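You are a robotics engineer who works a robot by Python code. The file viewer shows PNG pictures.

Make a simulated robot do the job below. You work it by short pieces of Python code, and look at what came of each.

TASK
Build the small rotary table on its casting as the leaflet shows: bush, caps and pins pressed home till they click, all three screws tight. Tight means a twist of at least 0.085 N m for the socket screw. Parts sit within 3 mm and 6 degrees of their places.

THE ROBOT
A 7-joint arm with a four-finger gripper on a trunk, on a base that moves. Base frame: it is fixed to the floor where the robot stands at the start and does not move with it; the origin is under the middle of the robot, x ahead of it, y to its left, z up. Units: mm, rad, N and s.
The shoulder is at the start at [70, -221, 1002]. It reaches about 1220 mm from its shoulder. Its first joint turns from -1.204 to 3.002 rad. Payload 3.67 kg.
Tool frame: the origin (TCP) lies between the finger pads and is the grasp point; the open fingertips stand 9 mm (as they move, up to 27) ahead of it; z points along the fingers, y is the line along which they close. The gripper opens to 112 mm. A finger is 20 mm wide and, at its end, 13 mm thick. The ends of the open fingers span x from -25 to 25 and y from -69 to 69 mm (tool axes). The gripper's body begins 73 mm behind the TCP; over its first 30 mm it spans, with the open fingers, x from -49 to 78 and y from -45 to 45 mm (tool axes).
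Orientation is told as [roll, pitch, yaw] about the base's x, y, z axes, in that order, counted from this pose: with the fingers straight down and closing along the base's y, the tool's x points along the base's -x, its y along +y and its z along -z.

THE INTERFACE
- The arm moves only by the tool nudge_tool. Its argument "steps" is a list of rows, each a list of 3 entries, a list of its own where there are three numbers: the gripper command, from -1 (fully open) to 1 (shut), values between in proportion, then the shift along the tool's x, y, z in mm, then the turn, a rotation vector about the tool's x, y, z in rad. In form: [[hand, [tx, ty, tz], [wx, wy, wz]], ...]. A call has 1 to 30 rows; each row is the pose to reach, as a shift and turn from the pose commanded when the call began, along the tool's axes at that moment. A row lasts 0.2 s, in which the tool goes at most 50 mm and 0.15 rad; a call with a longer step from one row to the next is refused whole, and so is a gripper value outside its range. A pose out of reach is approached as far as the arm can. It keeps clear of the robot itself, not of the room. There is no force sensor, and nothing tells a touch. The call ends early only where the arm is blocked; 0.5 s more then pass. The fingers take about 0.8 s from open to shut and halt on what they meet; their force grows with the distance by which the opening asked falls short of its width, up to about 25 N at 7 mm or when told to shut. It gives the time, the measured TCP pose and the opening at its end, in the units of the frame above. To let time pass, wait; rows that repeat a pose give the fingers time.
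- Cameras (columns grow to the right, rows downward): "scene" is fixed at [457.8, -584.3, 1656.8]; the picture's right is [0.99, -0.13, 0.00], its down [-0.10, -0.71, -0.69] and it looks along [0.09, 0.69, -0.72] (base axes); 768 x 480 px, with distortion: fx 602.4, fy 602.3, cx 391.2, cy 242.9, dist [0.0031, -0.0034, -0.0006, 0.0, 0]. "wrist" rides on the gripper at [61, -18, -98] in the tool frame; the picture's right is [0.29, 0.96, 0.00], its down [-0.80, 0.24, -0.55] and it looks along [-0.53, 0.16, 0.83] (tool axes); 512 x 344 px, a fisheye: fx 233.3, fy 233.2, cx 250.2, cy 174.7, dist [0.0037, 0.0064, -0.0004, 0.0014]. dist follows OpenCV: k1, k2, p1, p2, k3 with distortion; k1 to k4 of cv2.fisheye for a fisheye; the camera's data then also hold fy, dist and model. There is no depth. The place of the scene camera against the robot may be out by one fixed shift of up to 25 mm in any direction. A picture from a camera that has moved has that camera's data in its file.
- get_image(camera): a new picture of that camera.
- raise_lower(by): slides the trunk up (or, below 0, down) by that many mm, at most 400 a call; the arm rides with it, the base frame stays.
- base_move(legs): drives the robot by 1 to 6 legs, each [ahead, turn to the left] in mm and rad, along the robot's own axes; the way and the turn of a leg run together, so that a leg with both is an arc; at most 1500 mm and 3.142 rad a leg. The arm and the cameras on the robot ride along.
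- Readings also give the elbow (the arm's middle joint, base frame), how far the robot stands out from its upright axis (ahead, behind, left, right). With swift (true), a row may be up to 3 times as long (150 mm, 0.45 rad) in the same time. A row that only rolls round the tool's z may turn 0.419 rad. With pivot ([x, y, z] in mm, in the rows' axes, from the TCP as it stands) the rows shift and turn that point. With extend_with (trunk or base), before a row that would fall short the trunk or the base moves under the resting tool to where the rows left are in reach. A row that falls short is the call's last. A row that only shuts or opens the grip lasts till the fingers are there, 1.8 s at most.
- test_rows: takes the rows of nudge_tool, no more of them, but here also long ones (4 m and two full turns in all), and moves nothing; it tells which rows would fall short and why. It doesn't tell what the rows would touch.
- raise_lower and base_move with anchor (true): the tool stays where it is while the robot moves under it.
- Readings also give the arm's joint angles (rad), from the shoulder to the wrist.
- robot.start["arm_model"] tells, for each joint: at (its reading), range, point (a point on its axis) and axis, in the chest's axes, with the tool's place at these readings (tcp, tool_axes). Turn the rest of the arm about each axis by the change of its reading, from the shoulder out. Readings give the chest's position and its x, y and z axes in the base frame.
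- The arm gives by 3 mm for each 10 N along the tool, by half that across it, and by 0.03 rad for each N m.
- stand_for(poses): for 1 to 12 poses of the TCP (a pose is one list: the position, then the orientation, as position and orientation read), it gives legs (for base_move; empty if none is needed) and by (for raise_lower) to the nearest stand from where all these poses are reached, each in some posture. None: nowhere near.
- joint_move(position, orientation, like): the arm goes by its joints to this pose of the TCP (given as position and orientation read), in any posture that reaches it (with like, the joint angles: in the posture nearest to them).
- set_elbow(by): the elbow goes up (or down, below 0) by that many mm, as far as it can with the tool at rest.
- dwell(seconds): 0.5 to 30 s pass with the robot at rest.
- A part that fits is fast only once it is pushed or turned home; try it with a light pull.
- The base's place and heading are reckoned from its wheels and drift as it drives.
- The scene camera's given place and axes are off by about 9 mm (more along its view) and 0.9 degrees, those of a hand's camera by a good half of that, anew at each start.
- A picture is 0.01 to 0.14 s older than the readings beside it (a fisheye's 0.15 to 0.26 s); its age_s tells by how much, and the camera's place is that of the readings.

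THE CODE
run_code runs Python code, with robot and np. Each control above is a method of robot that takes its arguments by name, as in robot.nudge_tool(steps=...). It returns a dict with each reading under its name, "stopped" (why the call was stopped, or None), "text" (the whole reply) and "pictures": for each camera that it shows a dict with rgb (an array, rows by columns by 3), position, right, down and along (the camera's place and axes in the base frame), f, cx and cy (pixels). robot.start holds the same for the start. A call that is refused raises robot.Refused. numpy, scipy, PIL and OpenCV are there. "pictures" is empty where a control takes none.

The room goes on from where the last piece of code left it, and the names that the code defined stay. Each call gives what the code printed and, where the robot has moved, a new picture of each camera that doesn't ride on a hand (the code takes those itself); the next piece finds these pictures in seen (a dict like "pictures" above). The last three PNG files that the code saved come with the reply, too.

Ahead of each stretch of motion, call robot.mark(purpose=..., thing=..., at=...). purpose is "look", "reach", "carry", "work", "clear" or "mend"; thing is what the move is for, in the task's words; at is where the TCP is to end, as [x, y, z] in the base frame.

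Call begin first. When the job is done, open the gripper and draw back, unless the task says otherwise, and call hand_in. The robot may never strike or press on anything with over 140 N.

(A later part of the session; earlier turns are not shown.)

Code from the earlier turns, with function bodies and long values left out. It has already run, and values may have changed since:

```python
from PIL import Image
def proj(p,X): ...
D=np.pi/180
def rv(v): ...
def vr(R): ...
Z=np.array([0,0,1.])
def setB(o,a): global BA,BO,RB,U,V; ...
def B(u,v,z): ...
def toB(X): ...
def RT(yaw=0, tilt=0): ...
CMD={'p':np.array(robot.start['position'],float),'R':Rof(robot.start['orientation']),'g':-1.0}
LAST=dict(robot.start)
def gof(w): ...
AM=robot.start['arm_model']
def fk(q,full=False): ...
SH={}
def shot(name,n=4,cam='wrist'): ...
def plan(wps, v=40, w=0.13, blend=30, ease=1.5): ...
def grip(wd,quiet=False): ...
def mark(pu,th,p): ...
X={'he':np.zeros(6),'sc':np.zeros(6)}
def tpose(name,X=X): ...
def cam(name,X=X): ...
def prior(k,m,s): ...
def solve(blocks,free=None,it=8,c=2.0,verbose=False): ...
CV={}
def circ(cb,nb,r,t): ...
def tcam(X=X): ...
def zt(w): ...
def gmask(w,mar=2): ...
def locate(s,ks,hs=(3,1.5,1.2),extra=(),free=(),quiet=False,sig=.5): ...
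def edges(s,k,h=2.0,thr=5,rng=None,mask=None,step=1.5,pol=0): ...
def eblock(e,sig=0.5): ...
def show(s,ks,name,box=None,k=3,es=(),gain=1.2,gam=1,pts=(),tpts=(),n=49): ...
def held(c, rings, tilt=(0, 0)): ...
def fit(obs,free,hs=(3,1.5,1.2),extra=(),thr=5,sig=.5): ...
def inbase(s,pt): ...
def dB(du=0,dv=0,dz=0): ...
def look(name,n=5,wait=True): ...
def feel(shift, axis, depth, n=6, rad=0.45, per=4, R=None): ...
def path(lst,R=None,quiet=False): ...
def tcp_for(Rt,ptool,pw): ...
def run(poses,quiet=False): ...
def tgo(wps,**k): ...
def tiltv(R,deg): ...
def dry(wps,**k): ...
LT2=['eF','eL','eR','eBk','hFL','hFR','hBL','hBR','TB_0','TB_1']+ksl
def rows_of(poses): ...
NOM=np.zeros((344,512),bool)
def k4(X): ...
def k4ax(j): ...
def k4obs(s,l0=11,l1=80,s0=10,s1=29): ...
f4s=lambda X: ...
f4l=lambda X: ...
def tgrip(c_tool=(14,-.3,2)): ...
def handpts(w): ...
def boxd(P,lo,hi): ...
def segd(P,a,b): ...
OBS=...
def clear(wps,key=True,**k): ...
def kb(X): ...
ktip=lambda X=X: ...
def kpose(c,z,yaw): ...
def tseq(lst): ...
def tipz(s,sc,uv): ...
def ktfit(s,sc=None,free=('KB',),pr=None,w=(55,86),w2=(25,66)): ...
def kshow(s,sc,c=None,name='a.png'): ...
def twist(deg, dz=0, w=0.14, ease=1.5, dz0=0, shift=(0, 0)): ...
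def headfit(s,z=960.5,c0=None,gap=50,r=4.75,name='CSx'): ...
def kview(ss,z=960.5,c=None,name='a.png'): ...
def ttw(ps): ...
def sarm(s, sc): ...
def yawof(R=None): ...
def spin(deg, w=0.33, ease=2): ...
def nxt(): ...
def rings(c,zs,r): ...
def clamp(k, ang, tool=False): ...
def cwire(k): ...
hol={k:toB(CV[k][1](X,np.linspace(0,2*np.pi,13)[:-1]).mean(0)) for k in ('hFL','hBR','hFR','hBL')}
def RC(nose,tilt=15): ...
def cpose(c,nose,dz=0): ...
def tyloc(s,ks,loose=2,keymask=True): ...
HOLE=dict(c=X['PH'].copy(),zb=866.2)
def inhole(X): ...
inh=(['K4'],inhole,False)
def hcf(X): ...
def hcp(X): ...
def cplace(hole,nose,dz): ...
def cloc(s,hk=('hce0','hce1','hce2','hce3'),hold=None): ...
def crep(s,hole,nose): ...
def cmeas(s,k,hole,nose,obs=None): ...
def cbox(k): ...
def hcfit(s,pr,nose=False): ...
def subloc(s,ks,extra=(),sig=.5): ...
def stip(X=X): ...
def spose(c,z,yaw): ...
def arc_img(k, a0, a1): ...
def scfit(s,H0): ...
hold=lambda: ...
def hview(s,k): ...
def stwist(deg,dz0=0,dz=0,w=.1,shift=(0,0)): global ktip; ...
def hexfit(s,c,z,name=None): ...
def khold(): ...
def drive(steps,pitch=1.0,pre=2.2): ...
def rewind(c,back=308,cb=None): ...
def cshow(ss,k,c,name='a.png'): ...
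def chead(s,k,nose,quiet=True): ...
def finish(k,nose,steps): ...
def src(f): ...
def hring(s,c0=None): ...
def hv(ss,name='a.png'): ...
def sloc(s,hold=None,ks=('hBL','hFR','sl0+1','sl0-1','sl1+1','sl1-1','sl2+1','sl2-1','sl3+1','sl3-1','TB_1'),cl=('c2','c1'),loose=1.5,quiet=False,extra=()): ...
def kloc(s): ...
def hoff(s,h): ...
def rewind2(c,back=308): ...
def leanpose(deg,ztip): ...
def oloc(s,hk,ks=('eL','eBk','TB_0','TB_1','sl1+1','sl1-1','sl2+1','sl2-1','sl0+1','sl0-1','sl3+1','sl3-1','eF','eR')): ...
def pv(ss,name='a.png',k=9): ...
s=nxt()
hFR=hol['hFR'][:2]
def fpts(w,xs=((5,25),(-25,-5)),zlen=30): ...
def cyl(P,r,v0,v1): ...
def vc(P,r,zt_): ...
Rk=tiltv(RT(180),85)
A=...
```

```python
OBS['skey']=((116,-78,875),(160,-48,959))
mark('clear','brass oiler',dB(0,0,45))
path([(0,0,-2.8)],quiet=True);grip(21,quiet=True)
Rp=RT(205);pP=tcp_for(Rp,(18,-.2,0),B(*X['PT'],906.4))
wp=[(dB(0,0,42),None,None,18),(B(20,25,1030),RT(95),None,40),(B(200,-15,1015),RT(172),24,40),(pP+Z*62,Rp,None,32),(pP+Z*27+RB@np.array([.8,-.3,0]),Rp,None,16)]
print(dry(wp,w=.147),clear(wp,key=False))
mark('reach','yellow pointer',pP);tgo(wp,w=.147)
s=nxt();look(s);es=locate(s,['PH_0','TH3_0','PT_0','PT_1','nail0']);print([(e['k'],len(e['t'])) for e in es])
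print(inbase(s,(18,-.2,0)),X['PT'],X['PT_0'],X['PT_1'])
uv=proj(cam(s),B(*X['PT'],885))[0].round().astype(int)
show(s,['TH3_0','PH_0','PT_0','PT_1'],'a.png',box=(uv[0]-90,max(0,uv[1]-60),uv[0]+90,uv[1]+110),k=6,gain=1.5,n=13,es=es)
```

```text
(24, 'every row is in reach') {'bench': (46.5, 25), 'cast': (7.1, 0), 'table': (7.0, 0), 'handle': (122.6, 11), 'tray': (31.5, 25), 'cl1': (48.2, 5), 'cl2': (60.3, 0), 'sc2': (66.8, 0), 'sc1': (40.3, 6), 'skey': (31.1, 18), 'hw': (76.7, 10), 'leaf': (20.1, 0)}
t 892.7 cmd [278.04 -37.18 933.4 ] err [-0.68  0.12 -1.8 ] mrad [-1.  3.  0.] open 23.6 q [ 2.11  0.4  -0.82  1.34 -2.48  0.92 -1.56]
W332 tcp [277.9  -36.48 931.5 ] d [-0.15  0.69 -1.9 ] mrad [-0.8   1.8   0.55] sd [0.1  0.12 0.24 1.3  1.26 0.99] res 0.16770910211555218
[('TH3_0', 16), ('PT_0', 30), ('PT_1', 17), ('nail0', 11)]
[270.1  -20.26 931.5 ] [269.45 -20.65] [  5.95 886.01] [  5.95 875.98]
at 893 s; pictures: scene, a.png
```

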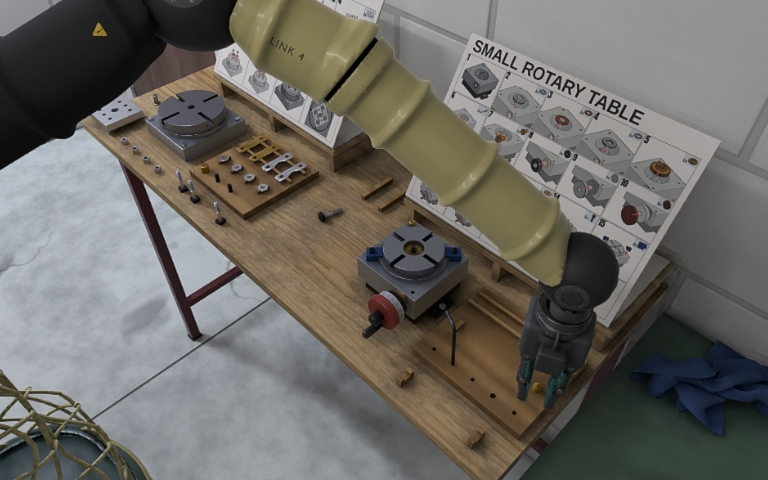

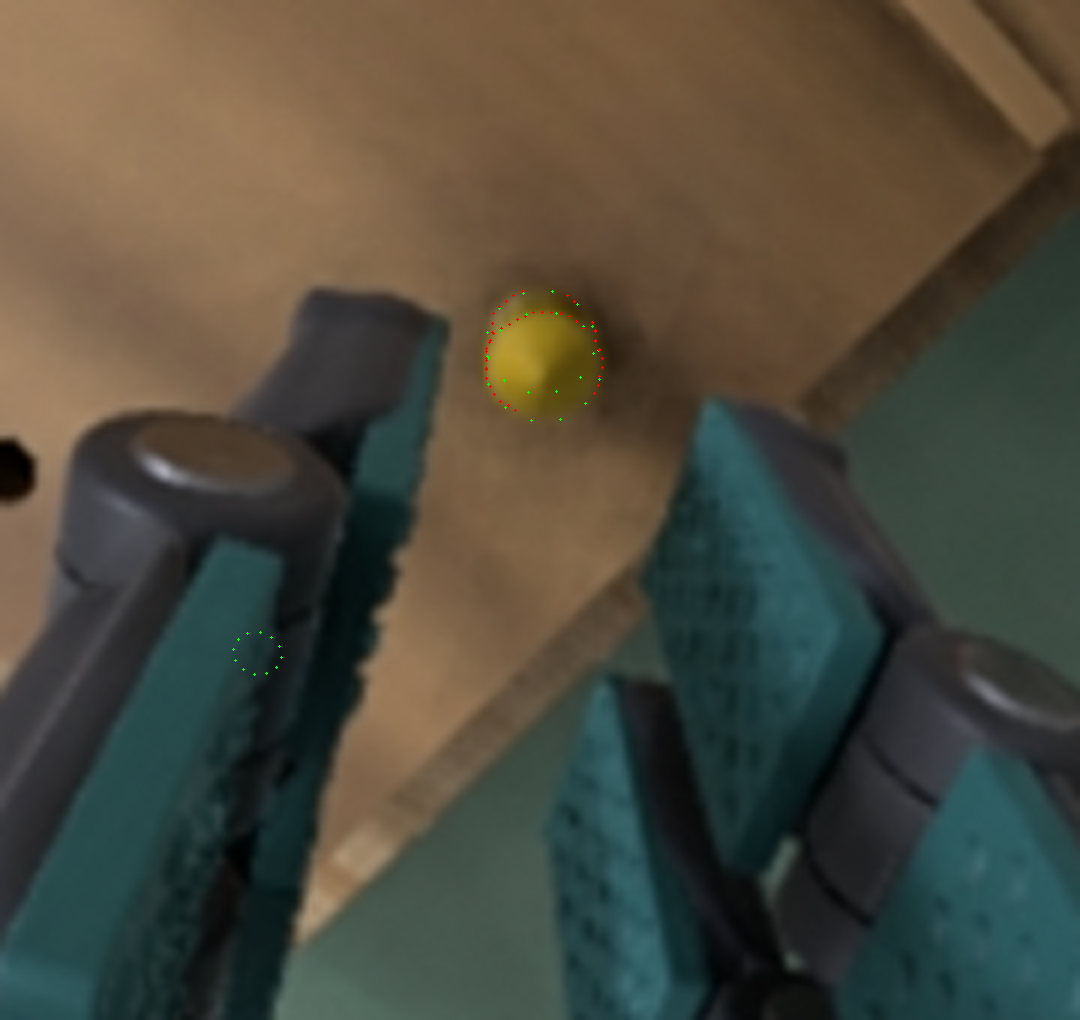

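```python
d=X['PT']-inbase(s,(18,-.2,0))[:2]
pg=dB(d[0],d[1],-25.2)
mark('reach','yellow pointer',pg);tgo([(pg,None,19,12)])
grip(0)
s=nxt();look(s);SH[s]['hmask']=gmask(SH[s]['open'],0);es=locate(s,['TH3_0','PT_0','nail0']);t,R=tpose(s);cP=R.T@(B(*X['PT'],886)-t);print('cylinder top in tool',cP)
ksc=held(cP,[(5.95,0),(5.95,10.0),(.3,-6.4)]);HB=10.0
pv([s],k=14)
```

```text
t 894.5 cmd [277.4  -37.57 908.2 ] err [-1.79  0.87  0.1 ] mrad [-1.  3.  0.] open 18.9 q [ 2.08  0.41 -0.8   1.33 -2.46  0.9  -1.57]
t 895.1 cmd [277.4  -37.57 908.2 ] err [-1.81  0.51  0.2 ] mrad [-2.  5.  0.] open 12.0 q [ 2.08  0.41 -0.8   1.33 -2.46  0.9  -1.57]
W333 tcp [277.07 -36.86 907.54] d [-0.33  0.71 -0.66] mrad [-0.5   1.42  0.93] sd [0.28 0.14 0.4  1.35 1.32 1.24] res 0.09270183702132966
cylinder top in tool [17.91 -0.   21.54]
at 896 s; pictures: scene, a.png
```

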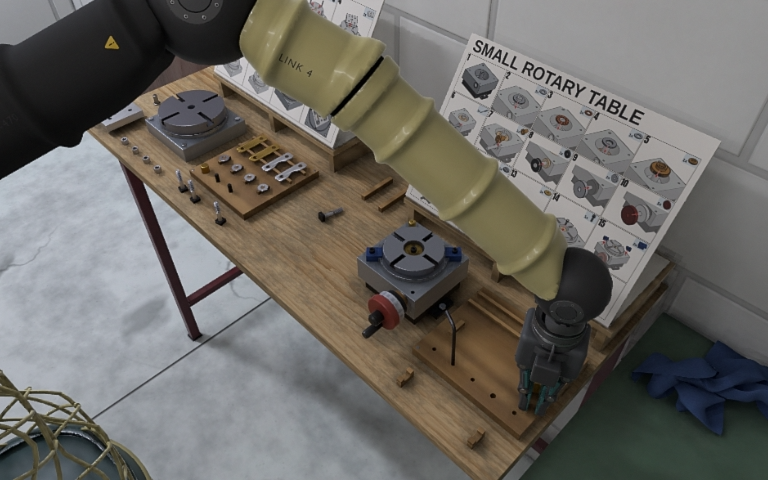

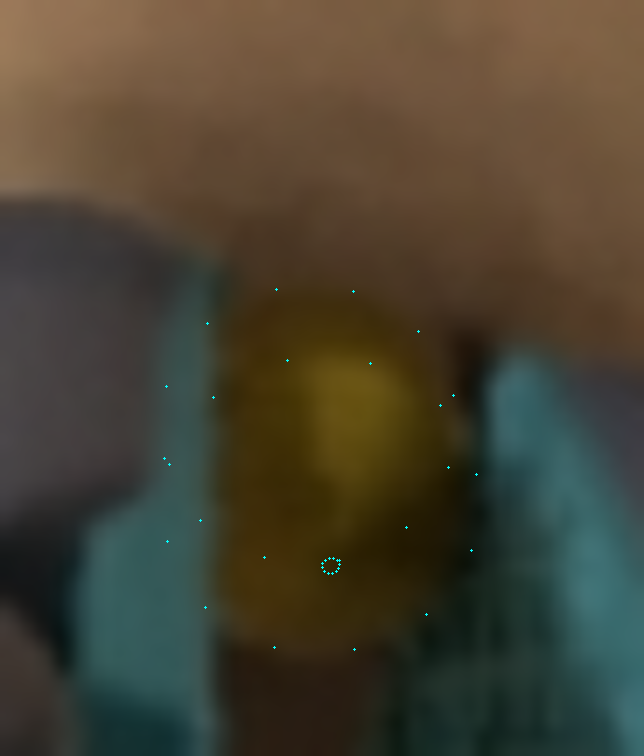

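```python
mark('reach','yellow pointer',dB(0,0,-2))
p0=CMD['p'].copy();R_=CMD['R']
run([(p0,R_,gof(16)),(p0-Z*1,R_,gof(16)),(p0-Z*1.9,R_,gof(16))],quiet=True);grip(0)
s=nxt();look(s);SH[s]['hmask']=gmask(SH[s]['open'],0);es=locate(s,['TH3_0','PT_0','nail0']);t,R=tpose(s);cP=R.T@(B(*X['PT'],886)-t);print('cylinder top in tool',cP)
ksc=held(cP,[(5.95,0),(5.95,10.0),(.3,-6.4)]);HB=10.0
pv(['W333',s],k=12)
```

```text
t 897.7 cmd [277.4  -37.57 906.3 ] err [-1.15  0.87 -0.6 ] mrad [-2.  5.  0.] open 11.8 q [ 2.07  0.41 -0.8   1.33 -2.46  0.9  -1.57]
W334 tcp [277.29 -36.23 905.28] d [-0.11  1.34 -1.02] mrad [-0.5   3.81  0.83] sd [0.33 0.16 0.44 1.35 1.34 1.33] res 0.11805697768789028
cylinder top in tool [17.41 -0.43 19.3 ]
at 898 s; pictures: scene, a.png
```

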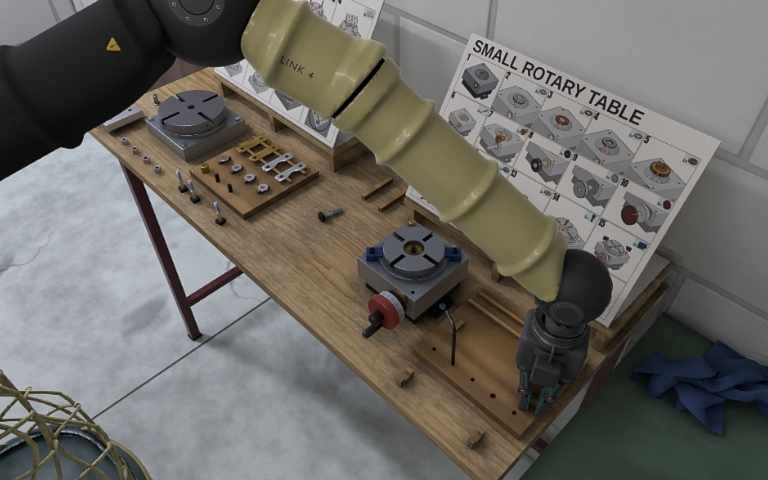

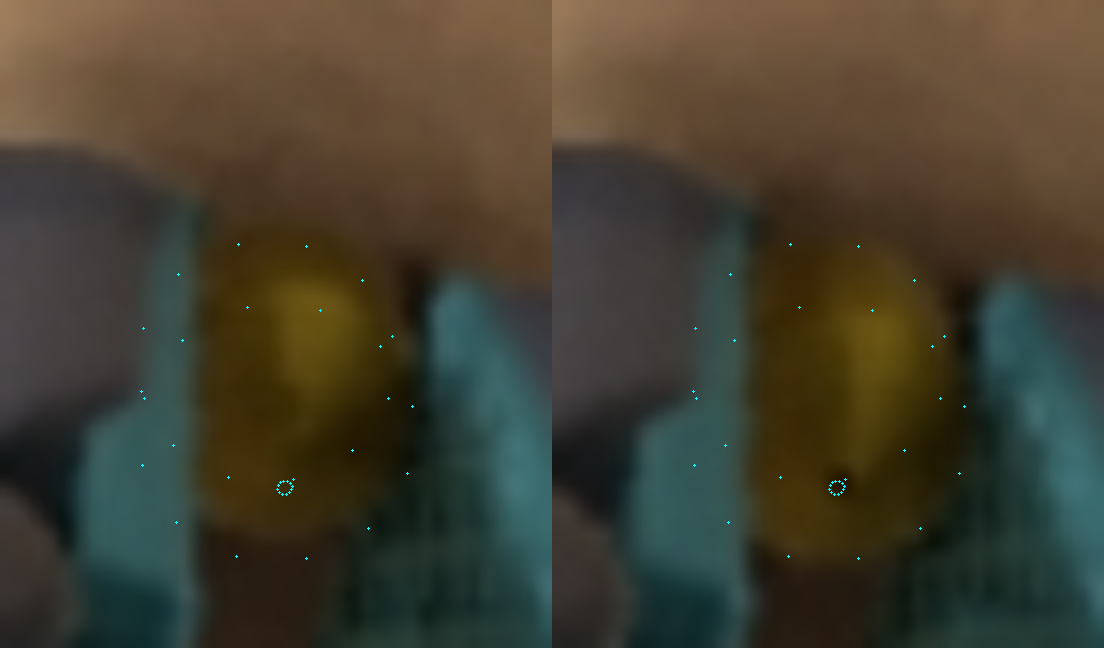

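```python
X['H'][:]=(17.5,-.15,19.3)
pH=tcp_for(RT(257),X['H']+[0,0,HB],B(*hFR,952.5))+RB@np.array([.3,-.5,0])
wp=[(dB(0,0,20),None,None,8),(B(255,-38,1000),RT(215),None,30),(B(175,-42,1022),RT(238),None,36),(pH+Z*38,RT(257),None,30),(pH,RT(257),None,14)]
print(dry(wp),clear(wp,key=False))
mark('carry','yellow pointer',pH);tgo(wp)
s=nxt();look(s);es=oloc(s,'hFR');print('hole',hFR,[(e['k'],len(e['t']),round(np.median(eblock(e,1)[1](X)),2)) for e in es])
uv=proj(tcam(),X['H']+[0,0,10])[0].round().astype(int)
a=show(s,ksc+['hFR'],None,box=(uv[0]-25,uv[1]-30,uv[0]+25,uv[1]+30),k=12,gain=2,n=19,es=es)
b=show(s,LT2,None,box=(uv[0]-170,0,uv[0]+170,240),k=3,gain=1.6,n=17,es=es)
Image.fromarray(np.hstack([a,b])).save('a.png')
```

```text
(16, 'every row is in reach') {'bench': (23.8, 0), 'cast': (21.6, 15), 'table': (12.5, 15), 'handle': (60.4, 15), 'tray': (8.8, 0), 'cl1': (75.0, 15), 'cl2': (75.4, 15), 'sc2': (83.8, 15), 'sc1': (81.6, 15), 'skey': (21.6, 15), 'hw': (14.0, 15), 'leaf': (75.7, 0)}
t 901.9 cmd [ 67.12 -56.85 981.8 ] err [-1.57  1.27  0.2 ] mrad [-5.  1. -5.] open 11.8 q [ 2.3   0.09 -0.73  1.76 -2.45  0.78 -2.38]
W335 d [-0.48 -0.78  0.11] [-4.86  2.67 -7.24] bottom [ 49.51 -53.86 952.63] read [-0.95  0.28 -0.3 ] open 11.8
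hole [ 49.74 -52.56] [('eBk', 10, np.float64(0.36)), ('TB_0', 164, np.float64(-0.28)), ('TB_1', 121, np.float64(0.27)), ('sl1+1', 17, np.float64(0.08)), ('sl1-1', 17, np.float64(-0.09)), ('sl0+1', 23, np.float64(0.03)), ('sl0-1', 23, np.float64(-0.08)), ('sl3+1', 27, np.float64(-0.12)), ('sl3-1', 27, np.float64(-0.15)), ('eF', 58, np.float64(-0.05)), ('eR', 50, np.float64(0.15)), ('hFR', 12, np.float64(-0.91))]
at 902 s; pictures: scene, a.png
```

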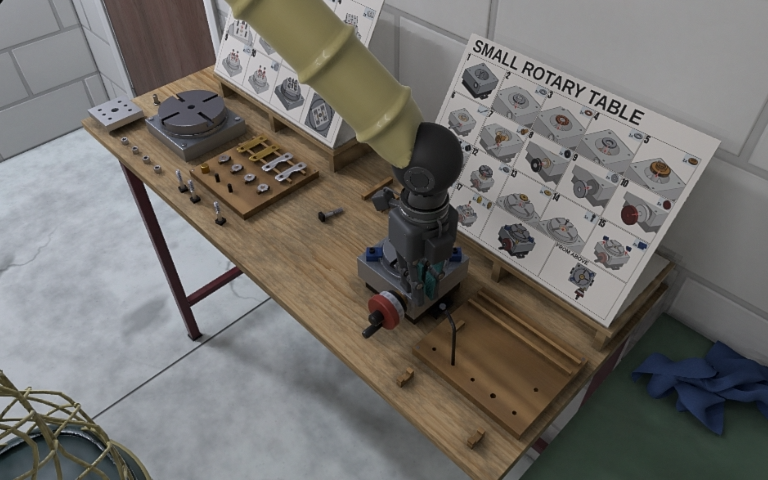

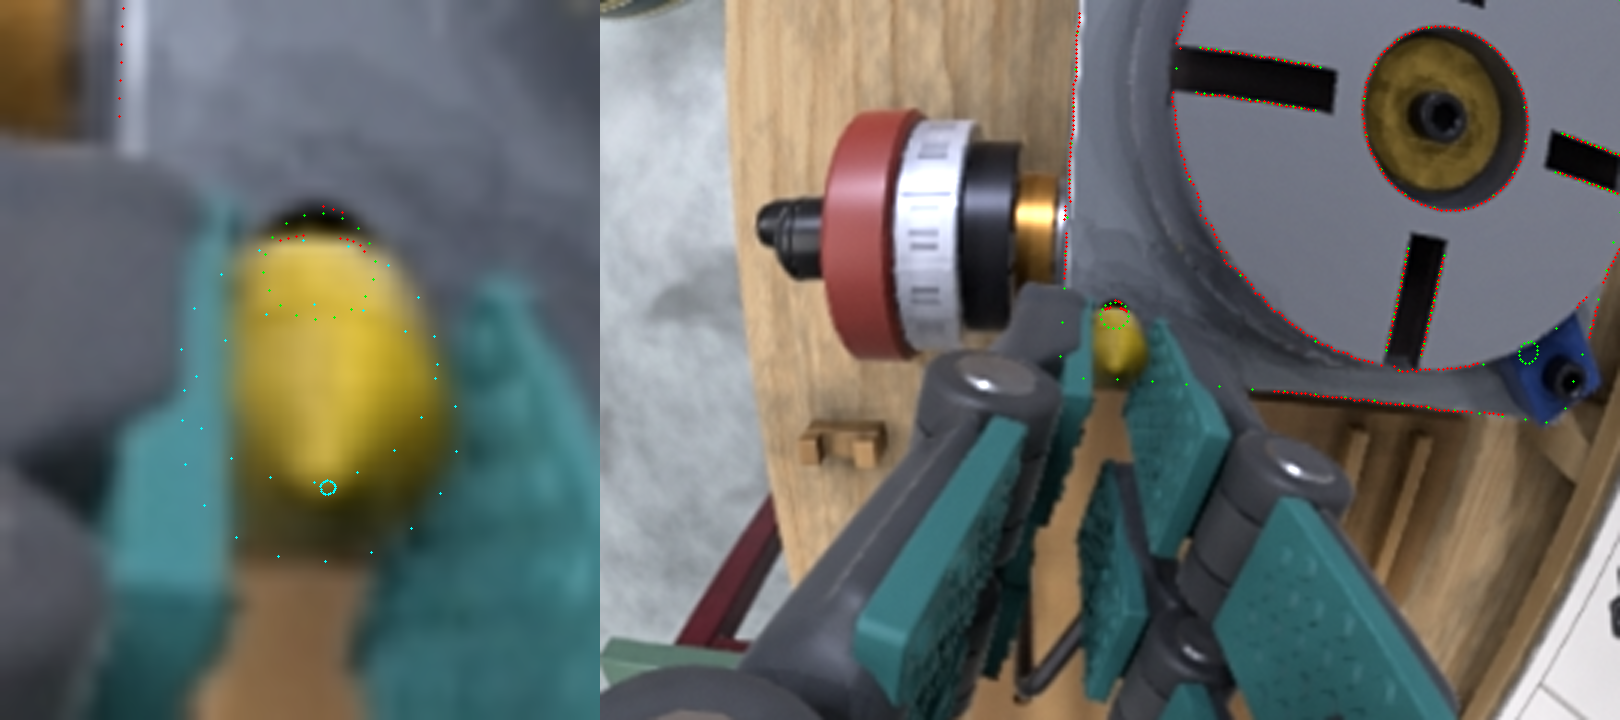

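```python
print(X['hFR'],X['hBL'])
es=oloc(s,None);b0=inbase(s,X['H']+[0,0,HB+8])
X['hq']=np.array([*hFR,3.6]);CV['hq']=(['hq'],lambda X,t:circ([X['hq'][0],X['hq'][1],935.3],Z,X['hq'][2],t),True)
a=np.radians(257-90+8)
for h in (1.3,1,.9):
    e=edges(s,'hq',h,4,rng=(a-1.0,a+.85),mask=NOM,step=.5);solve([eblock(e,.3),prior('hq',[*hFR,3.6],[2,2,.25])],free=['hq'])
print(X['hq'],'stem',b0)
show(s,ksc+['hq'],'a.png',box=(uv[0]-15,uv[1]-20,uv[0]+15,uv[1]+10),k=22,gain=2,n=19,es=[e])
```

```text
[ 49.74 -52.56   2.91] [-51.02  51.59   3.83]
W335 d [-0.42 -0.74  0.26] [-5.42  1.91 -6.31] bottom [ 49.58 -53.85 952.77] read [-0.95  0.28 -0.3 ] open 11.8
[ 50.3  -52.64   3.73] stem [ 49.57 -53.9  944.77]
at 902 s; pictures: a.png
```

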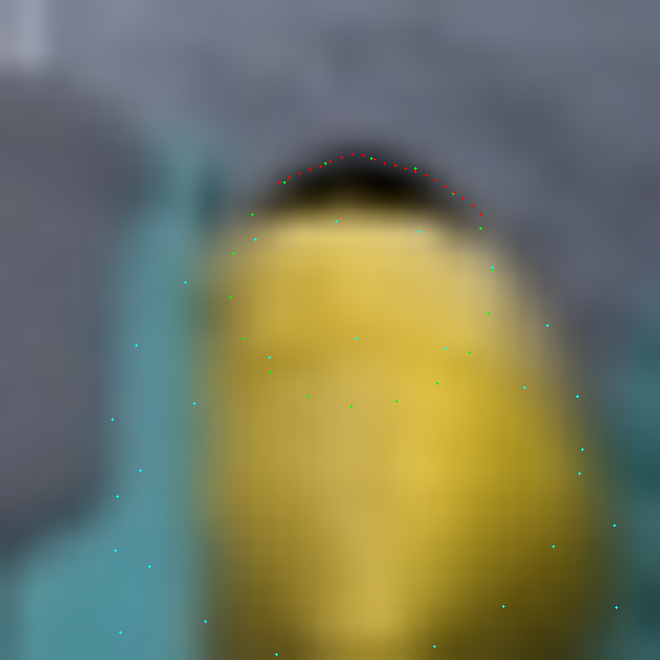

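```python
mark('carry','yellow pointer',dB(.1,1.3,-14))
path([(.1,.9,-2),(.1,1.3,-5.5)],quiet=True)
feel(np.zeros(3),-Z,8,n=6,rad=.35)
s=nxt();look(s);es=oloc(s,None);print('tcp z read',LAST['position'][2])
pv(['W335',s])
```

```text
t 904.8 cmd [ 67.22 -55.55 968.3 ] err [-2.   1.5 -0.4] mrad [-5.  1. -5.] open 11.8 q [ 2.29  0.09 -0.72  1.76 -2.44  0.77 -2.38]
W336 d [-0.78  0.56  0.36] [-4.32  3.08 -6.49] bottom [ 49.3  -51.21 939.4 ] read [-2.17  1.76 -0.3 ] open 11.8
tcp z read 968.0
at 905 s; pictures: scene, a.png
```

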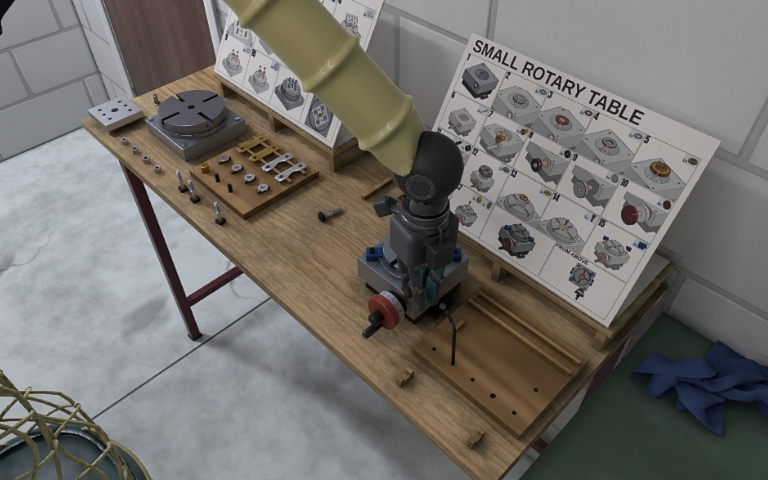

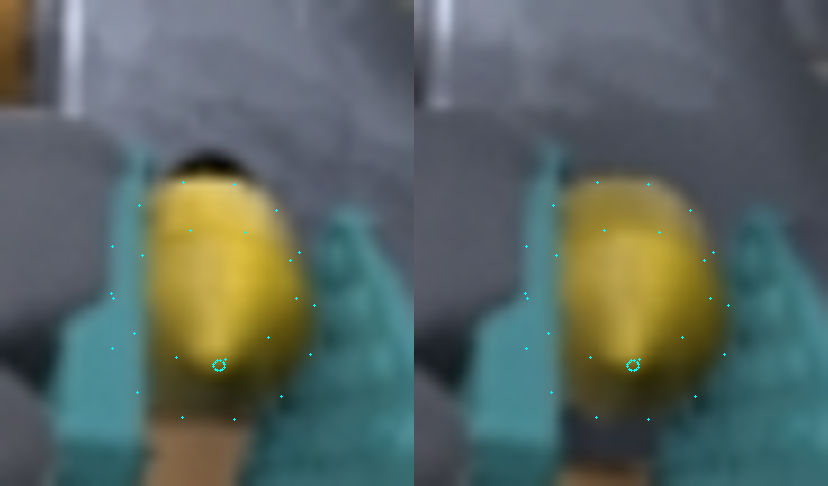

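```python
mark('work','yellow pointer',dB(0,-.8,-13))
path([(.2,-.6,-1.5),(.2,-.8,-3.5),(.2,-.8,-5.5),(.2,-.8,-7.7),(.2,-.8,-10),(.2,-.8,-11.7),(.2,-.8,-12.8)])
s=nxt();look(s);es=oloc(s,None);print('tcp z read',LAST['position'][2]);pv(['W336',s])
```

```text
t 906.9 cmd [ 67.42 -56.35 955.5 ] err [-1.81  0.85  8.4 ] mrad [-1.  6. -3.] open 11.8 q [ 2.28  0.1  -0.71  1.76 -2.44  0.76 -2.39]
W337 d [-0.7  -0.15  9.56] [-0.26  7.38 -5.48] bottom [ 49.44 -52.63 935.89] read [-1.81  0.85  8.3 ] open 11.8
tcp z read 963.8
at 907 s; pictures: scene, a.png
```

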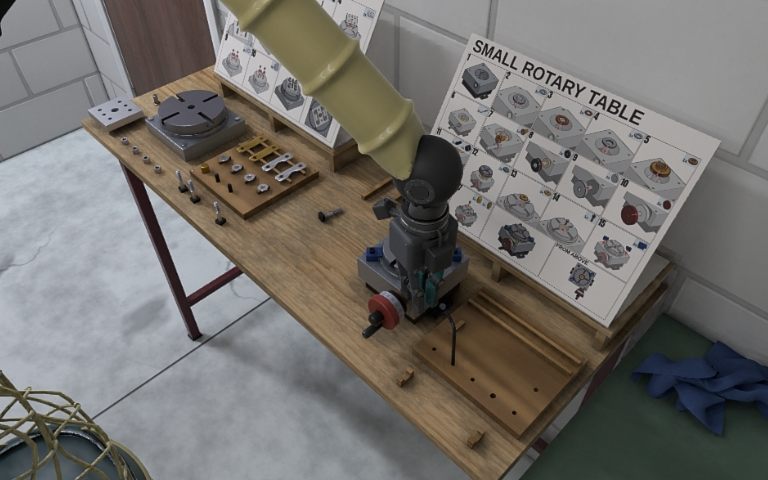

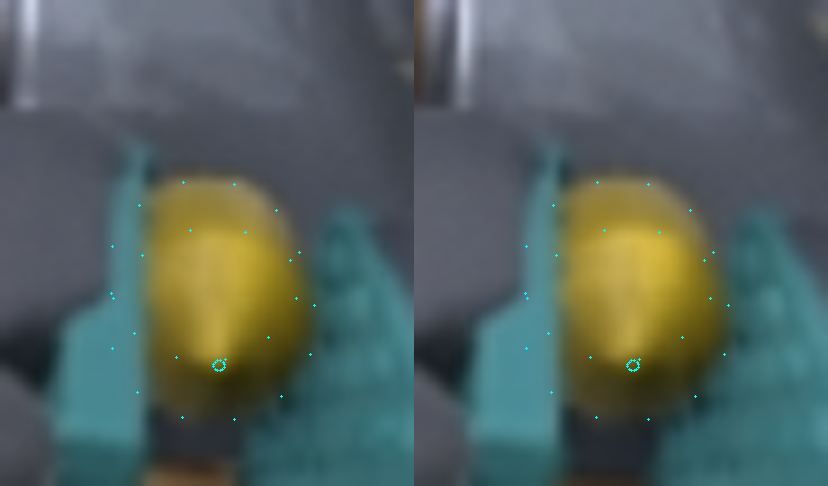

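```python
mark('work','yellow pointer',dB(0,0,11.8))
path([(0,0,3),(0,0,6.3),(0,0,9),(0,0,10.8),(0,0,11.8)])
s=nxt();look(s);es=oloc(s,None);print('tcp z read',LAST['position'][2]);pv(['W336','W337',s])
```

```text
t 908.5 cmd [ 67.42 -56.35 967.3 ] err [-1.96  0.97 -3.4 ] mrad [-5.  0. -3.] open 11.8 q [ 2.28  0.1  -0.71  1.76 -2.44  0.76 -2.38]
W338 d [-0.8  -0.11 -2.  ] [-5.54  3.69 -5.88] bottom [ 49.45 -52.73 936.04] read [-1.96  0.97 -3.4 ] open 11.8
tcp z read 963.9
at 909 s; pictures: scene, a.png
```

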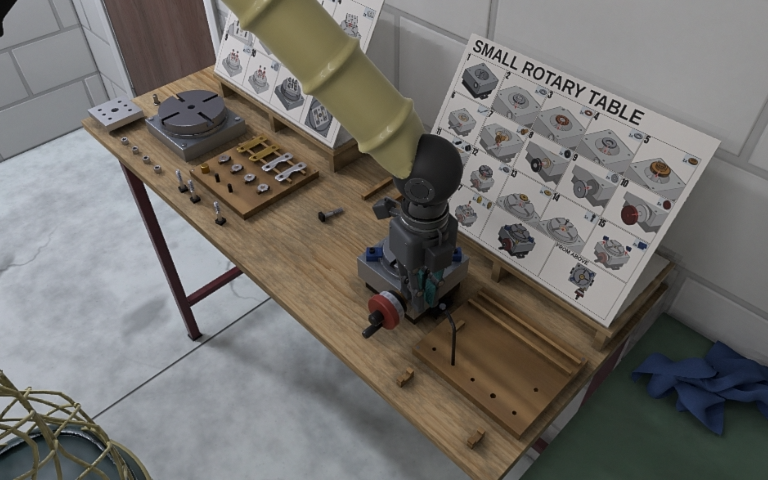

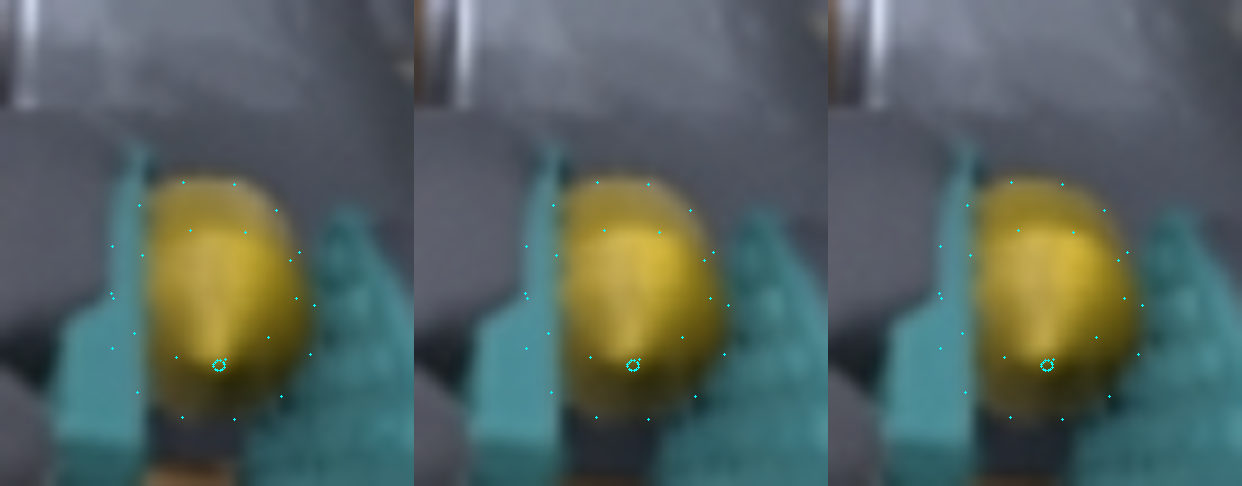

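```python
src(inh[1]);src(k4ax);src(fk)
for n,p in SH.items():
    if p['cam']=='wrist' and abs(p['Rt'][2,0])>.9: print(n,toB(p['tcp']),p['q'],p['open'])
HOLE['c']=X['TH'].copy();HOLE['zb']=862.0
lean=6*D;ldir=np.array([np.cos(150*D),np.sin(150*D)])
X['K4']=np.r_[X['TH']+ldir*86*np.sin(lean),862+92.6*np.cos(lean),-ldir*100*np.tan(lean),150.]
sc='SK1';shot(sc,6,'scene')
uv=proj(cam(sc),B(150,-70,915))[0].round().astype(int)
ob=k4obs(sc)
a=show(sc,[o[1] for o in ob],None,box=(uv[0]-30,uv[1]-35,uv[0]+30,uv[1]+35),k=10,gain=2,n=9)
o2=k4obs('W335');u2=proj(cam('W335'),B(150,-70,930))[0].round().astype(int)
b=show('W335',[o[1] for o in o2],None,box=(u2[0]-30,u2[1]-35,u2[0]+30,u2[1]+35),k=10,gain=2,n=9)
Image.fromarray(np.hstack([a,b])).save('a.png')
```

```text
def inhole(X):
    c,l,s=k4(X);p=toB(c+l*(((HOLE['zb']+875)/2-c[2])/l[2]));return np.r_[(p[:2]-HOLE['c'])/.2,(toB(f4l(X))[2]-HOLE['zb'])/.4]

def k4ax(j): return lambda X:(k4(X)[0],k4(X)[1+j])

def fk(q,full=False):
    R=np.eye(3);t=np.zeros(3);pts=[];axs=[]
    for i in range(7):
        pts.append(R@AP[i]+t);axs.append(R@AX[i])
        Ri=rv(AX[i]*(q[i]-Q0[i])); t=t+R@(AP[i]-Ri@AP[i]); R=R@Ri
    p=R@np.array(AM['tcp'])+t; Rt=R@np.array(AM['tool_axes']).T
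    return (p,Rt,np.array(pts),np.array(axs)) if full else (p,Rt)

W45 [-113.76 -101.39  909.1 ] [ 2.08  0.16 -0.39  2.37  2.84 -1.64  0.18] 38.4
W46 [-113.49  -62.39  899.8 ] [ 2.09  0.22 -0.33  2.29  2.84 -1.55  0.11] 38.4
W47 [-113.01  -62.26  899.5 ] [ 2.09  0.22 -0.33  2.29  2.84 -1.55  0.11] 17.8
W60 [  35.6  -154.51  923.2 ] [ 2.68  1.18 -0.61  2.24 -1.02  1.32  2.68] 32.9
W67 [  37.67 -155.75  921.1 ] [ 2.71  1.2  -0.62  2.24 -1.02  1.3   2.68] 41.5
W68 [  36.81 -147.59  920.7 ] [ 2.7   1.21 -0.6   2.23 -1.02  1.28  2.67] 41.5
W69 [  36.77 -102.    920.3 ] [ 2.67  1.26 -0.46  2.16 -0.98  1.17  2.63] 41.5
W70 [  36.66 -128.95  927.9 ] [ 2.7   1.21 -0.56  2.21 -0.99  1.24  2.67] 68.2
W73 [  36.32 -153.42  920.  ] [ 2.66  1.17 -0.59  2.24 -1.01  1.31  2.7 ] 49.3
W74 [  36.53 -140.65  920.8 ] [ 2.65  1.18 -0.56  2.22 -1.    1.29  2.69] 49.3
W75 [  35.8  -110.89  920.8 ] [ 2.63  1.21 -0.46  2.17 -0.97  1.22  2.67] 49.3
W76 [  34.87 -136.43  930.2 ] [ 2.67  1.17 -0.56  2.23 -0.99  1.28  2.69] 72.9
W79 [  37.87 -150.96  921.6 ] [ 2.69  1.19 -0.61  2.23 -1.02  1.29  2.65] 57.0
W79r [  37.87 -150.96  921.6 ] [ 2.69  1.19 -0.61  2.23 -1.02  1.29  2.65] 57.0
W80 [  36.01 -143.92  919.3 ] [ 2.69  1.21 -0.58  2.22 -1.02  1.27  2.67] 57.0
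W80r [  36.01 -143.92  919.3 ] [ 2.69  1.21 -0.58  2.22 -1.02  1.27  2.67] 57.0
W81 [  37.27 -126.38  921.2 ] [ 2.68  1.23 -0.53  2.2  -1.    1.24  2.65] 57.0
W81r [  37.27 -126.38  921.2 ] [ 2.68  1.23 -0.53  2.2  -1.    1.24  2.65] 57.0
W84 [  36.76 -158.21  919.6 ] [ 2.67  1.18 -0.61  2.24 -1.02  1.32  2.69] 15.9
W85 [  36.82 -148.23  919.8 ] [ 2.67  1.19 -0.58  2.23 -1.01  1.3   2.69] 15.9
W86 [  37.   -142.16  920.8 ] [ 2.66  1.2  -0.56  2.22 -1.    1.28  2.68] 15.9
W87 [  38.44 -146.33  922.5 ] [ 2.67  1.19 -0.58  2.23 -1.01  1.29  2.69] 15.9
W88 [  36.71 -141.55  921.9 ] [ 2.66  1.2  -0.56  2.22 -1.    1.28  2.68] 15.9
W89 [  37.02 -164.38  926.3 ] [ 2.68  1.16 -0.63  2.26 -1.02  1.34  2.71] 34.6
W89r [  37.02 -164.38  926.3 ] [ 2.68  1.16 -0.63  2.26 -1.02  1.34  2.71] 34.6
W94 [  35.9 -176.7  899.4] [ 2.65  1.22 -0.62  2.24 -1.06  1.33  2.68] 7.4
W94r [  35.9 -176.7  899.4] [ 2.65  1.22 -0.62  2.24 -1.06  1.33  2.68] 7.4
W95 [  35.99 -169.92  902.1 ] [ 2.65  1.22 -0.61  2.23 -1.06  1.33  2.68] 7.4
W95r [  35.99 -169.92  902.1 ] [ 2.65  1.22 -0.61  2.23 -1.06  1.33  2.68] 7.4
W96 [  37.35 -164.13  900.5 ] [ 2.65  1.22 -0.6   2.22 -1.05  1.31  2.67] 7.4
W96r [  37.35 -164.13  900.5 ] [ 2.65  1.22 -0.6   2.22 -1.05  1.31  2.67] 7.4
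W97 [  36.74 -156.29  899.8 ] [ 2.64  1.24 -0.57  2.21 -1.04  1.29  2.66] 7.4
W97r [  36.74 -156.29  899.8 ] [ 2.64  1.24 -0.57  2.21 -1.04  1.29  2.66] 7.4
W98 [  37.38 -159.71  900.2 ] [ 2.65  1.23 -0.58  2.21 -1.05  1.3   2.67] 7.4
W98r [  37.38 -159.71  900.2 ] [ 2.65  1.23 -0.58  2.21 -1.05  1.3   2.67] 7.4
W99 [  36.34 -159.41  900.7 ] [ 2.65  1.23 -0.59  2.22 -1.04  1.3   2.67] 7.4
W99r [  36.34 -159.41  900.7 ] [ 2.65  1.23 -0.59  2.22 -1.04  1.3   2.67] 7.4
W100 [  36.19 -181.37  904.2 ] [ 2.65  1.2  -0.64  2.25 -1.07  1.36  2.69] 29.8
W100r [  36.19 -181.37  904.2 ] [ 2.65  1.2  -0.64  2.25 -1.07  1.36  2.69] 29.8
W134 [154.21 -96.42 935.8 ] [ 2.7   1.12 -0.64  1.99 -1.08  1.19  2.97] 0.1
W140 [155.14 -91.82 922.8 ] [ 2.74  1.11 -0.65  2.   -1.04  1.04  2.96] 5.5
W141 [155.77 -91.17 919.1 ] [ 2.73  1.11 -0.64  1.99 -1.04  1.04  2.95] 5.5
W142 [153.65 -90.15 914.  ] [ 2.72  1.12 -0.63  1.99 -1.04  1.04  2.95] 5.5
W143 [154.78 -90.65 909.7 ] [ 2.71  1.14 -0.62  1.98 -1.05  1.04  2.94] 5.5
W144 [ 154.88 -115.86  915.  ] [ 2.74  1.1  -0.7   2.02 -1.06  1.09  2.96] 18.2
at 909 s; pictures: a.png
```

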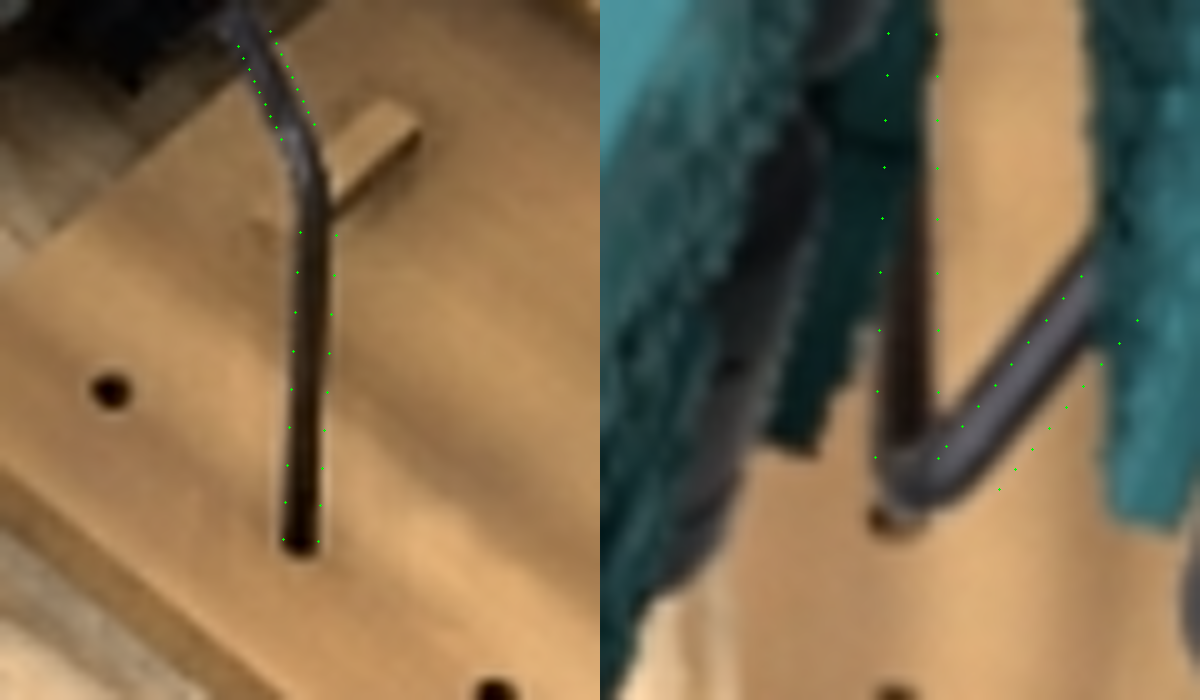

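```python
SH['W335']['hm0']=SH['W335']['hmask'];SH['W335']['hmask']=gmask(11.8,0)
ob=k4obs(sc)+k4obs('W335',11,40,8,22)
es=fit(ob,['K4'],hs=(3,1.5,1.2),thr=4,extra=[inh,prior('K4',X['K4'].copy(),[3,3,2,4,4,15])])
print([(e['k'],len(e['t'])) for e in es]);c,l,s_=k4(X);print(toB(c),l@RB,s_@RB,toB(f4l(X)))
print([k for k in LAST.keys()]);print({k:LAST[k] for k in LAST if 'chest' in k})
```

```text
fit res 0.143 {'K4': ([148.53, -70.76, 953.92, 8.46, -2.91, 150.17], [0.86, 0.91, 0.42, 1.08, 1.08, 1.1])}
[('k4L@SK1+1', 20), ('k4L@SK1-1', 20), ('k4S@SK1+1', 7), ('k4S@SK1-1', 5), ('k4S@W335+1', 10), ('k4S@W335-1', 7)]
[148.53 -70.76 953.92] [ 0.08 -0.03 -1.  ] [-0.86  0.5  -0.09] [156.34 -73.45 861.69]
['stopped', 'text', 't', 'position', 'orientation', 'opening', 'joint angles', 'elbow', 'trunk travel left (down, up)', 'robot x, y, heading', 'stands out', 'chest position', 'chest axes', 'pictures', 'arm_model', "joints allow a turn about the tool's z of", 'out of reach, approached as far as the arm can']
{'chest position': [-296.2, 1.5, 1202.1], 'chest axes': [[0.7363, 0.6767, -0.0004], [-0.6767, 0.7363, 0.0006], [0.0007, -0.0002, 1.0]]}
at 909 s; pictures: none, as the robot has not moved
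```

```python
CP=np.array(LAST['chest position']);CA=np.array(LAST['chest axes']).T
def fkb(q):
    p,R,pts,axs=fk(q,True);return CP+CA@p,CA@R,CP+pts@CA.T,axs@CA.T
q=np.array(LAST['joint angles']);p,R,pts,axs=fkb(q);print(toB(p),toB(np.array(LAST['position'])),np.round([toB(x) for x in pts]))
LIM=np.array(AM['range'])
def track(q,poses,sub=3):
    out=[]
    for pt,Rt in [x[:2] for x in poses]:
        for it in range(8):
            p,R,pts,axs=fkb(q);e=np.r_[(pt-p)/300,vr(Rt@R.T)]
            J=np.vstack([np.cross(axs,p-pts).T/300,axs.T]);mg=np.minimum(q-LIM[:,0],LIM[:,1]-q);W=np.diag(np.clip(mg/.3,.01,1))
            dq=W@J.T@np.linalg.solve(J@W@J.T+1e-4*np.eye(6),e);q=np.clip(q+dq,LIM[:,0]+.02,LIM[:,1]-.02)
        out.append((q.copy(),np.linalg.norm(e)))
    return out
Rk=tiltv(RT(180),86)
wpA=[(dB(0,0,42),None),(B(105,-100,1030),tiltv(RT(225),22)),(B(140,-130,1005),tiltv(RT(195),56)),(B(151,-135,945),tiltv(RT(181),82)),(B(152,-118,916),Rk),(B(152,-92,915),Rk)]
ps=plan(wpA);o=track(q,ps)
for (qq,e),pp in list(zip(o,ps))[::2]+[(o[-1],ps[-1])]: print(toB(pp[0]).round(),np.round(qq,2),round(e,3),np.round(toB(fkb(qq)[2][3])),np.round(toB(fkb(qq)[2][5])))
print(dry(wpA))
```

```text
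[ 66.11 -54.07 965.55] [ 65.46 -55.38 963.9 ] [[-352. -668. 1202.]
 [-267. -661. 1202.]
 [-261. -543. 1303.]
 [-225. -248. 1517.]
 [-128. -165. 1424.]
 [  66.  -53. 1187.]
 [  66.  -53. 1132.]]
[ 67. -56. 980.] [ 2.3   0.09 -0.73  1.77 -2.44  0.77 -2.39] 0.0 [-228. -255. 1526.] [  67.  -56. 1202.]
[  78.  -69. 1015.] [ 2.39  0.11 -0.75  1.83 -2.37  0.74 -2.35] 0.0 [-214. -287. 1561.] [  83.  -92. 1235.]
[  92.  -85. 1023.] [ 2.49  0.18 -0.75  1.91 -2.23  0.62 -2.34] 0.0 [-176. -323. 1589.] [  98. -141. 1237.]
[ 106. -100. 1027.] [ 2.62  0.3  -0.72  1.99 -2.06  0.46 -2.4 ] 0.0 [-113. -378. 1612.] [ 110. -189. 1230.]
[ 118. -111. 1021.] [ 2.83  0.55 -0.67  2.06 -1.86  0.25 -2.62] 0.0 [  12. -479. 1603.] [ 126. -236. 1203.]
[ 129. -121. 1013.] [ 2.68  0.46 -0.79  2.11 -1.27  0.63 -2.98] 0.0 [ -29. -419. 1597.] [ 137. -279. 1168.]
[ 139. -129. 1000.] [ 2.52  0.44 -0.85  2.15 -1.05  1.01 -2.98] 0.0 [ -44. -356. 1561.] [ 143. -315. 1120.]
[ 146. -133.  973.] [ 2.39  0.53 -0.82  2.14 -0.92  1.33 -2.98] 0.0 [  -9. -323. 1504.] [ 149. -341. 1049.]
[ 151. -130.  937.] [ 2.25  0.65 -0.71  2.07 -0.84  1.59 -2.98] 0.0 [  41. -309. 1432.] [ 151. -350.  965.]
[152. -92. 915.] [ 2.18  0.68 -0.61  1.98 -0.79  1.59 -2.98] 0.0 [  49. -298. 1401.] [ 152. -313.  930.]
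[152. -92. 915.] [ 2.18  0.68 -0.61  1.98 -0.79  1.59 -2.98] 0.0 [  49. -298. 1401.] [ 152. -313.  930.]
(19, 'every row is in reach')
at 909 s; pictures: scene
```

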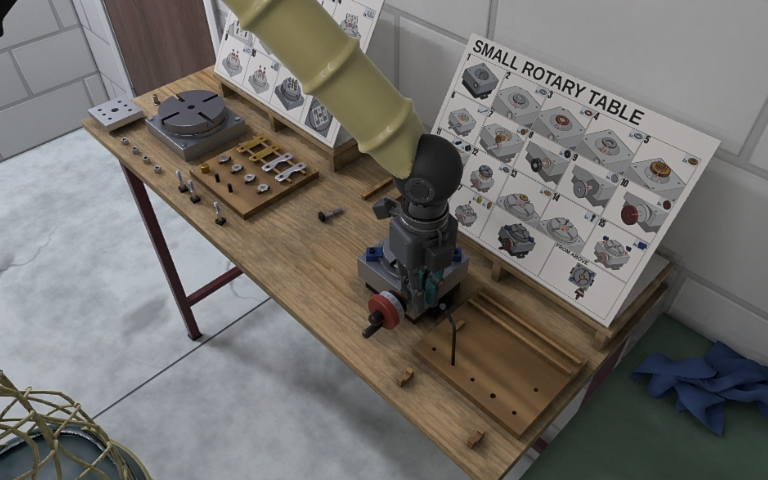

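```python
def kgrip(xc=40,zc=20.3,adir=90):
    # hand sideways on the long arm: tool x along the key, toward the bend
    c,l,s_=k4(X);x=-l;z=RB@np.array([np.cos(adir*D),np.sin(adir*D),0]);z=z-x*(z@x);z/=np.linalg.norm(z);R=np.stack([x,np.cross(z,x),z],1)
    return c-R@np.array([xc,-.3,zc]),R
pK,RK=kgrip();RKd=rv(-U*2.5*D)@RK;print(toB(pK),RB.T@RK,RB.T@RKd)
RKd=rv(RK[:,1]*-2.5*D)@RK;print(RB.T@RKd)
wpA=[(dB(0,0,42),None,None,18),(B(100,-95,1030),tiltv(RT(210),16)),(B(138,-130,1008),tiltv(RT(180),52)),(B(151,-138,948),tiltv(RT(179),81)),(pK-RKd[:,2]*26+Z*1,RKd,None,14)]
ps=plan(wpA);o=track(q,ps)
for (qq,e),pp in list(zip(o,ps))[::2]+[(o[-1],ps[-1])]: print(toB(pp[0]).round(),np.round(qq,2),round(e,3),np.round(toB(fkb(qq)[2][3])),np.round(toB(fkb(qq)[2][5])))
print(clear(wpA,key=False))
L=[p[:2] for p in ps[::2]]+[ps[-1][:2],(pK,RKd)]
for r in (.1,.2,-.1): print(r,tseq(L+[(pK,RKd@rv(np.array([0,0,r])))]))
Rs=tiltv(RT(180),87)
home=[(pK+Z*25,Rs),(B(140,-122,985),tiltv(RT(165),68)),(B(60,-135,1030),tiltv(RT(120),35)),(B(-90,-110,1020),tiltv(RT(70),10)),(B(-220,-40,980),RT(15)),(B(-308,12,930),RT(-20)),(B(-308,12,890),RT(-20))]
print(tseq(L+home))
```

```text
[152.15 -92.21 914.69] [[-0.08  1.    0.  ]
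 [ 0.03  0.    1.  ]
 [ 1.    0.08 -0.03]] [[-0.08  1.    0.  ]
 [ 0.07  0.    1.  ]
 [ 0.99  0.08 -0.07]]
[[-0.08  1.    0.01]
 [ 0.07  0.    1.  ]
 [ 0.99  0.08 -0.07]]
[ 67. -56. 973.] [ 2.29  0.1  -0.72  1.77 -2.44  0.76 -2.39] 0.0 [-226. -252. 1522.] [  67.  -56. 1194.]
[  69.  -58. 1006.] [ 2.33  0.08 -0.75  1.77 -2.44  0.8  -2.36] 0.0 [-234. -266. 1540.] [  70.  -61. 1228.]
[  78.  -69. 1016.] [ 2.37  0.09 -0.78  1.82 -2.34  0.77 -2.25] 0.0 [-224. -279. 1554.] [  84.  -90. 1237.]
[  88.  -81. 1022.] [ 2.41  0.11 -0.8   1.87 -2.23  0.73 -2.14] 0.0 [-215. -293. 1567.] [  94. -120. 1240.]
[  98.  -92. 1027.] [ 2.45  0.13 -0.81  1.93 -2.1   0.67 -2.06] 0.0 [-199. -310. 1581.] [ 101. -151. 1241.]
[ 109. -104. 1025.] [ 2.57  0.26 -0.77  2.   -1.92  0.55 -2.14] 0.0 [-133. -358. 1604.] [ 116. -196. 1226.]
[ 121. -114. 1018.] [ 2.75  0.48 -0.72  2.07 -1.63  0.39 -2.44] 0.0 [ -22. -444. 1608.] [ 130. -245. 1197.]
[ 133. -125. 1010.] [ 2.86  0.63 -0.76  2.12 -1.19  0.45 -2.86] 0.0 [  47. -497. 1584.] [ 137. -288. 1160.]
[ 142. -132.  989.] [ 2.73  0.66 -0.8   2.15 -1.01  0.85 -2.98] 0.0 [  59. -454. 1553.] [ 142. -326. 1096.]
[ 149. -136.  959.] [ 2.45  0.67 -0.77  2.13 -0.92  1.34 -2.98] 0.0 [  53. -363. 1486.] [ 149. -351. 1015.]
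[ 152. -127.  932.] [ 2.2   0.63 -0.7   2.06 -0.8   1.63 -2.98] 0.0 [  31. -293. 1419.] [ 151. -347.  956.]
[ 152. -118.  918.] [ 2.1   0.59 -0.68  2.03 -0.72  1.72 -2.98] 0.0 [  12. -262. 1388.] [ 151. -339.  934.]
[ 152. -118.  918.] [ 2.1   0.59 -0.68  2.03 -0.72  1.72 -2.98] 0.0 [  12. -262. 1388.] [ 151. -339.  934.]
{'bench': (24.8, 22), 'cast': (12.7, 0), 'table': (7.7, 0), 'handle': (54.5, 0), 'tray': (14.8, 22), 'cl1': (74.1, 0), 'cl2': (75.3, 0), 'sc2': (84.1, 0), 'sc1': (78.5, 0), 'skey': (13.5, 22), 'hw': (10.2, 0), 'leaf': (139.5, 0)}
0.1 every row is in reach
0.2 every row is in reach
-0.1 every row is in reach
would fall short: row 19 (row 19: the arm would meet the robot's body; short by 119.0 mm and 0.768 rad; another posture of the arm reaches the last pose; with extend_with the robot looks for a place from which the rows are in reach)
at 909 s; pictures: scene
```

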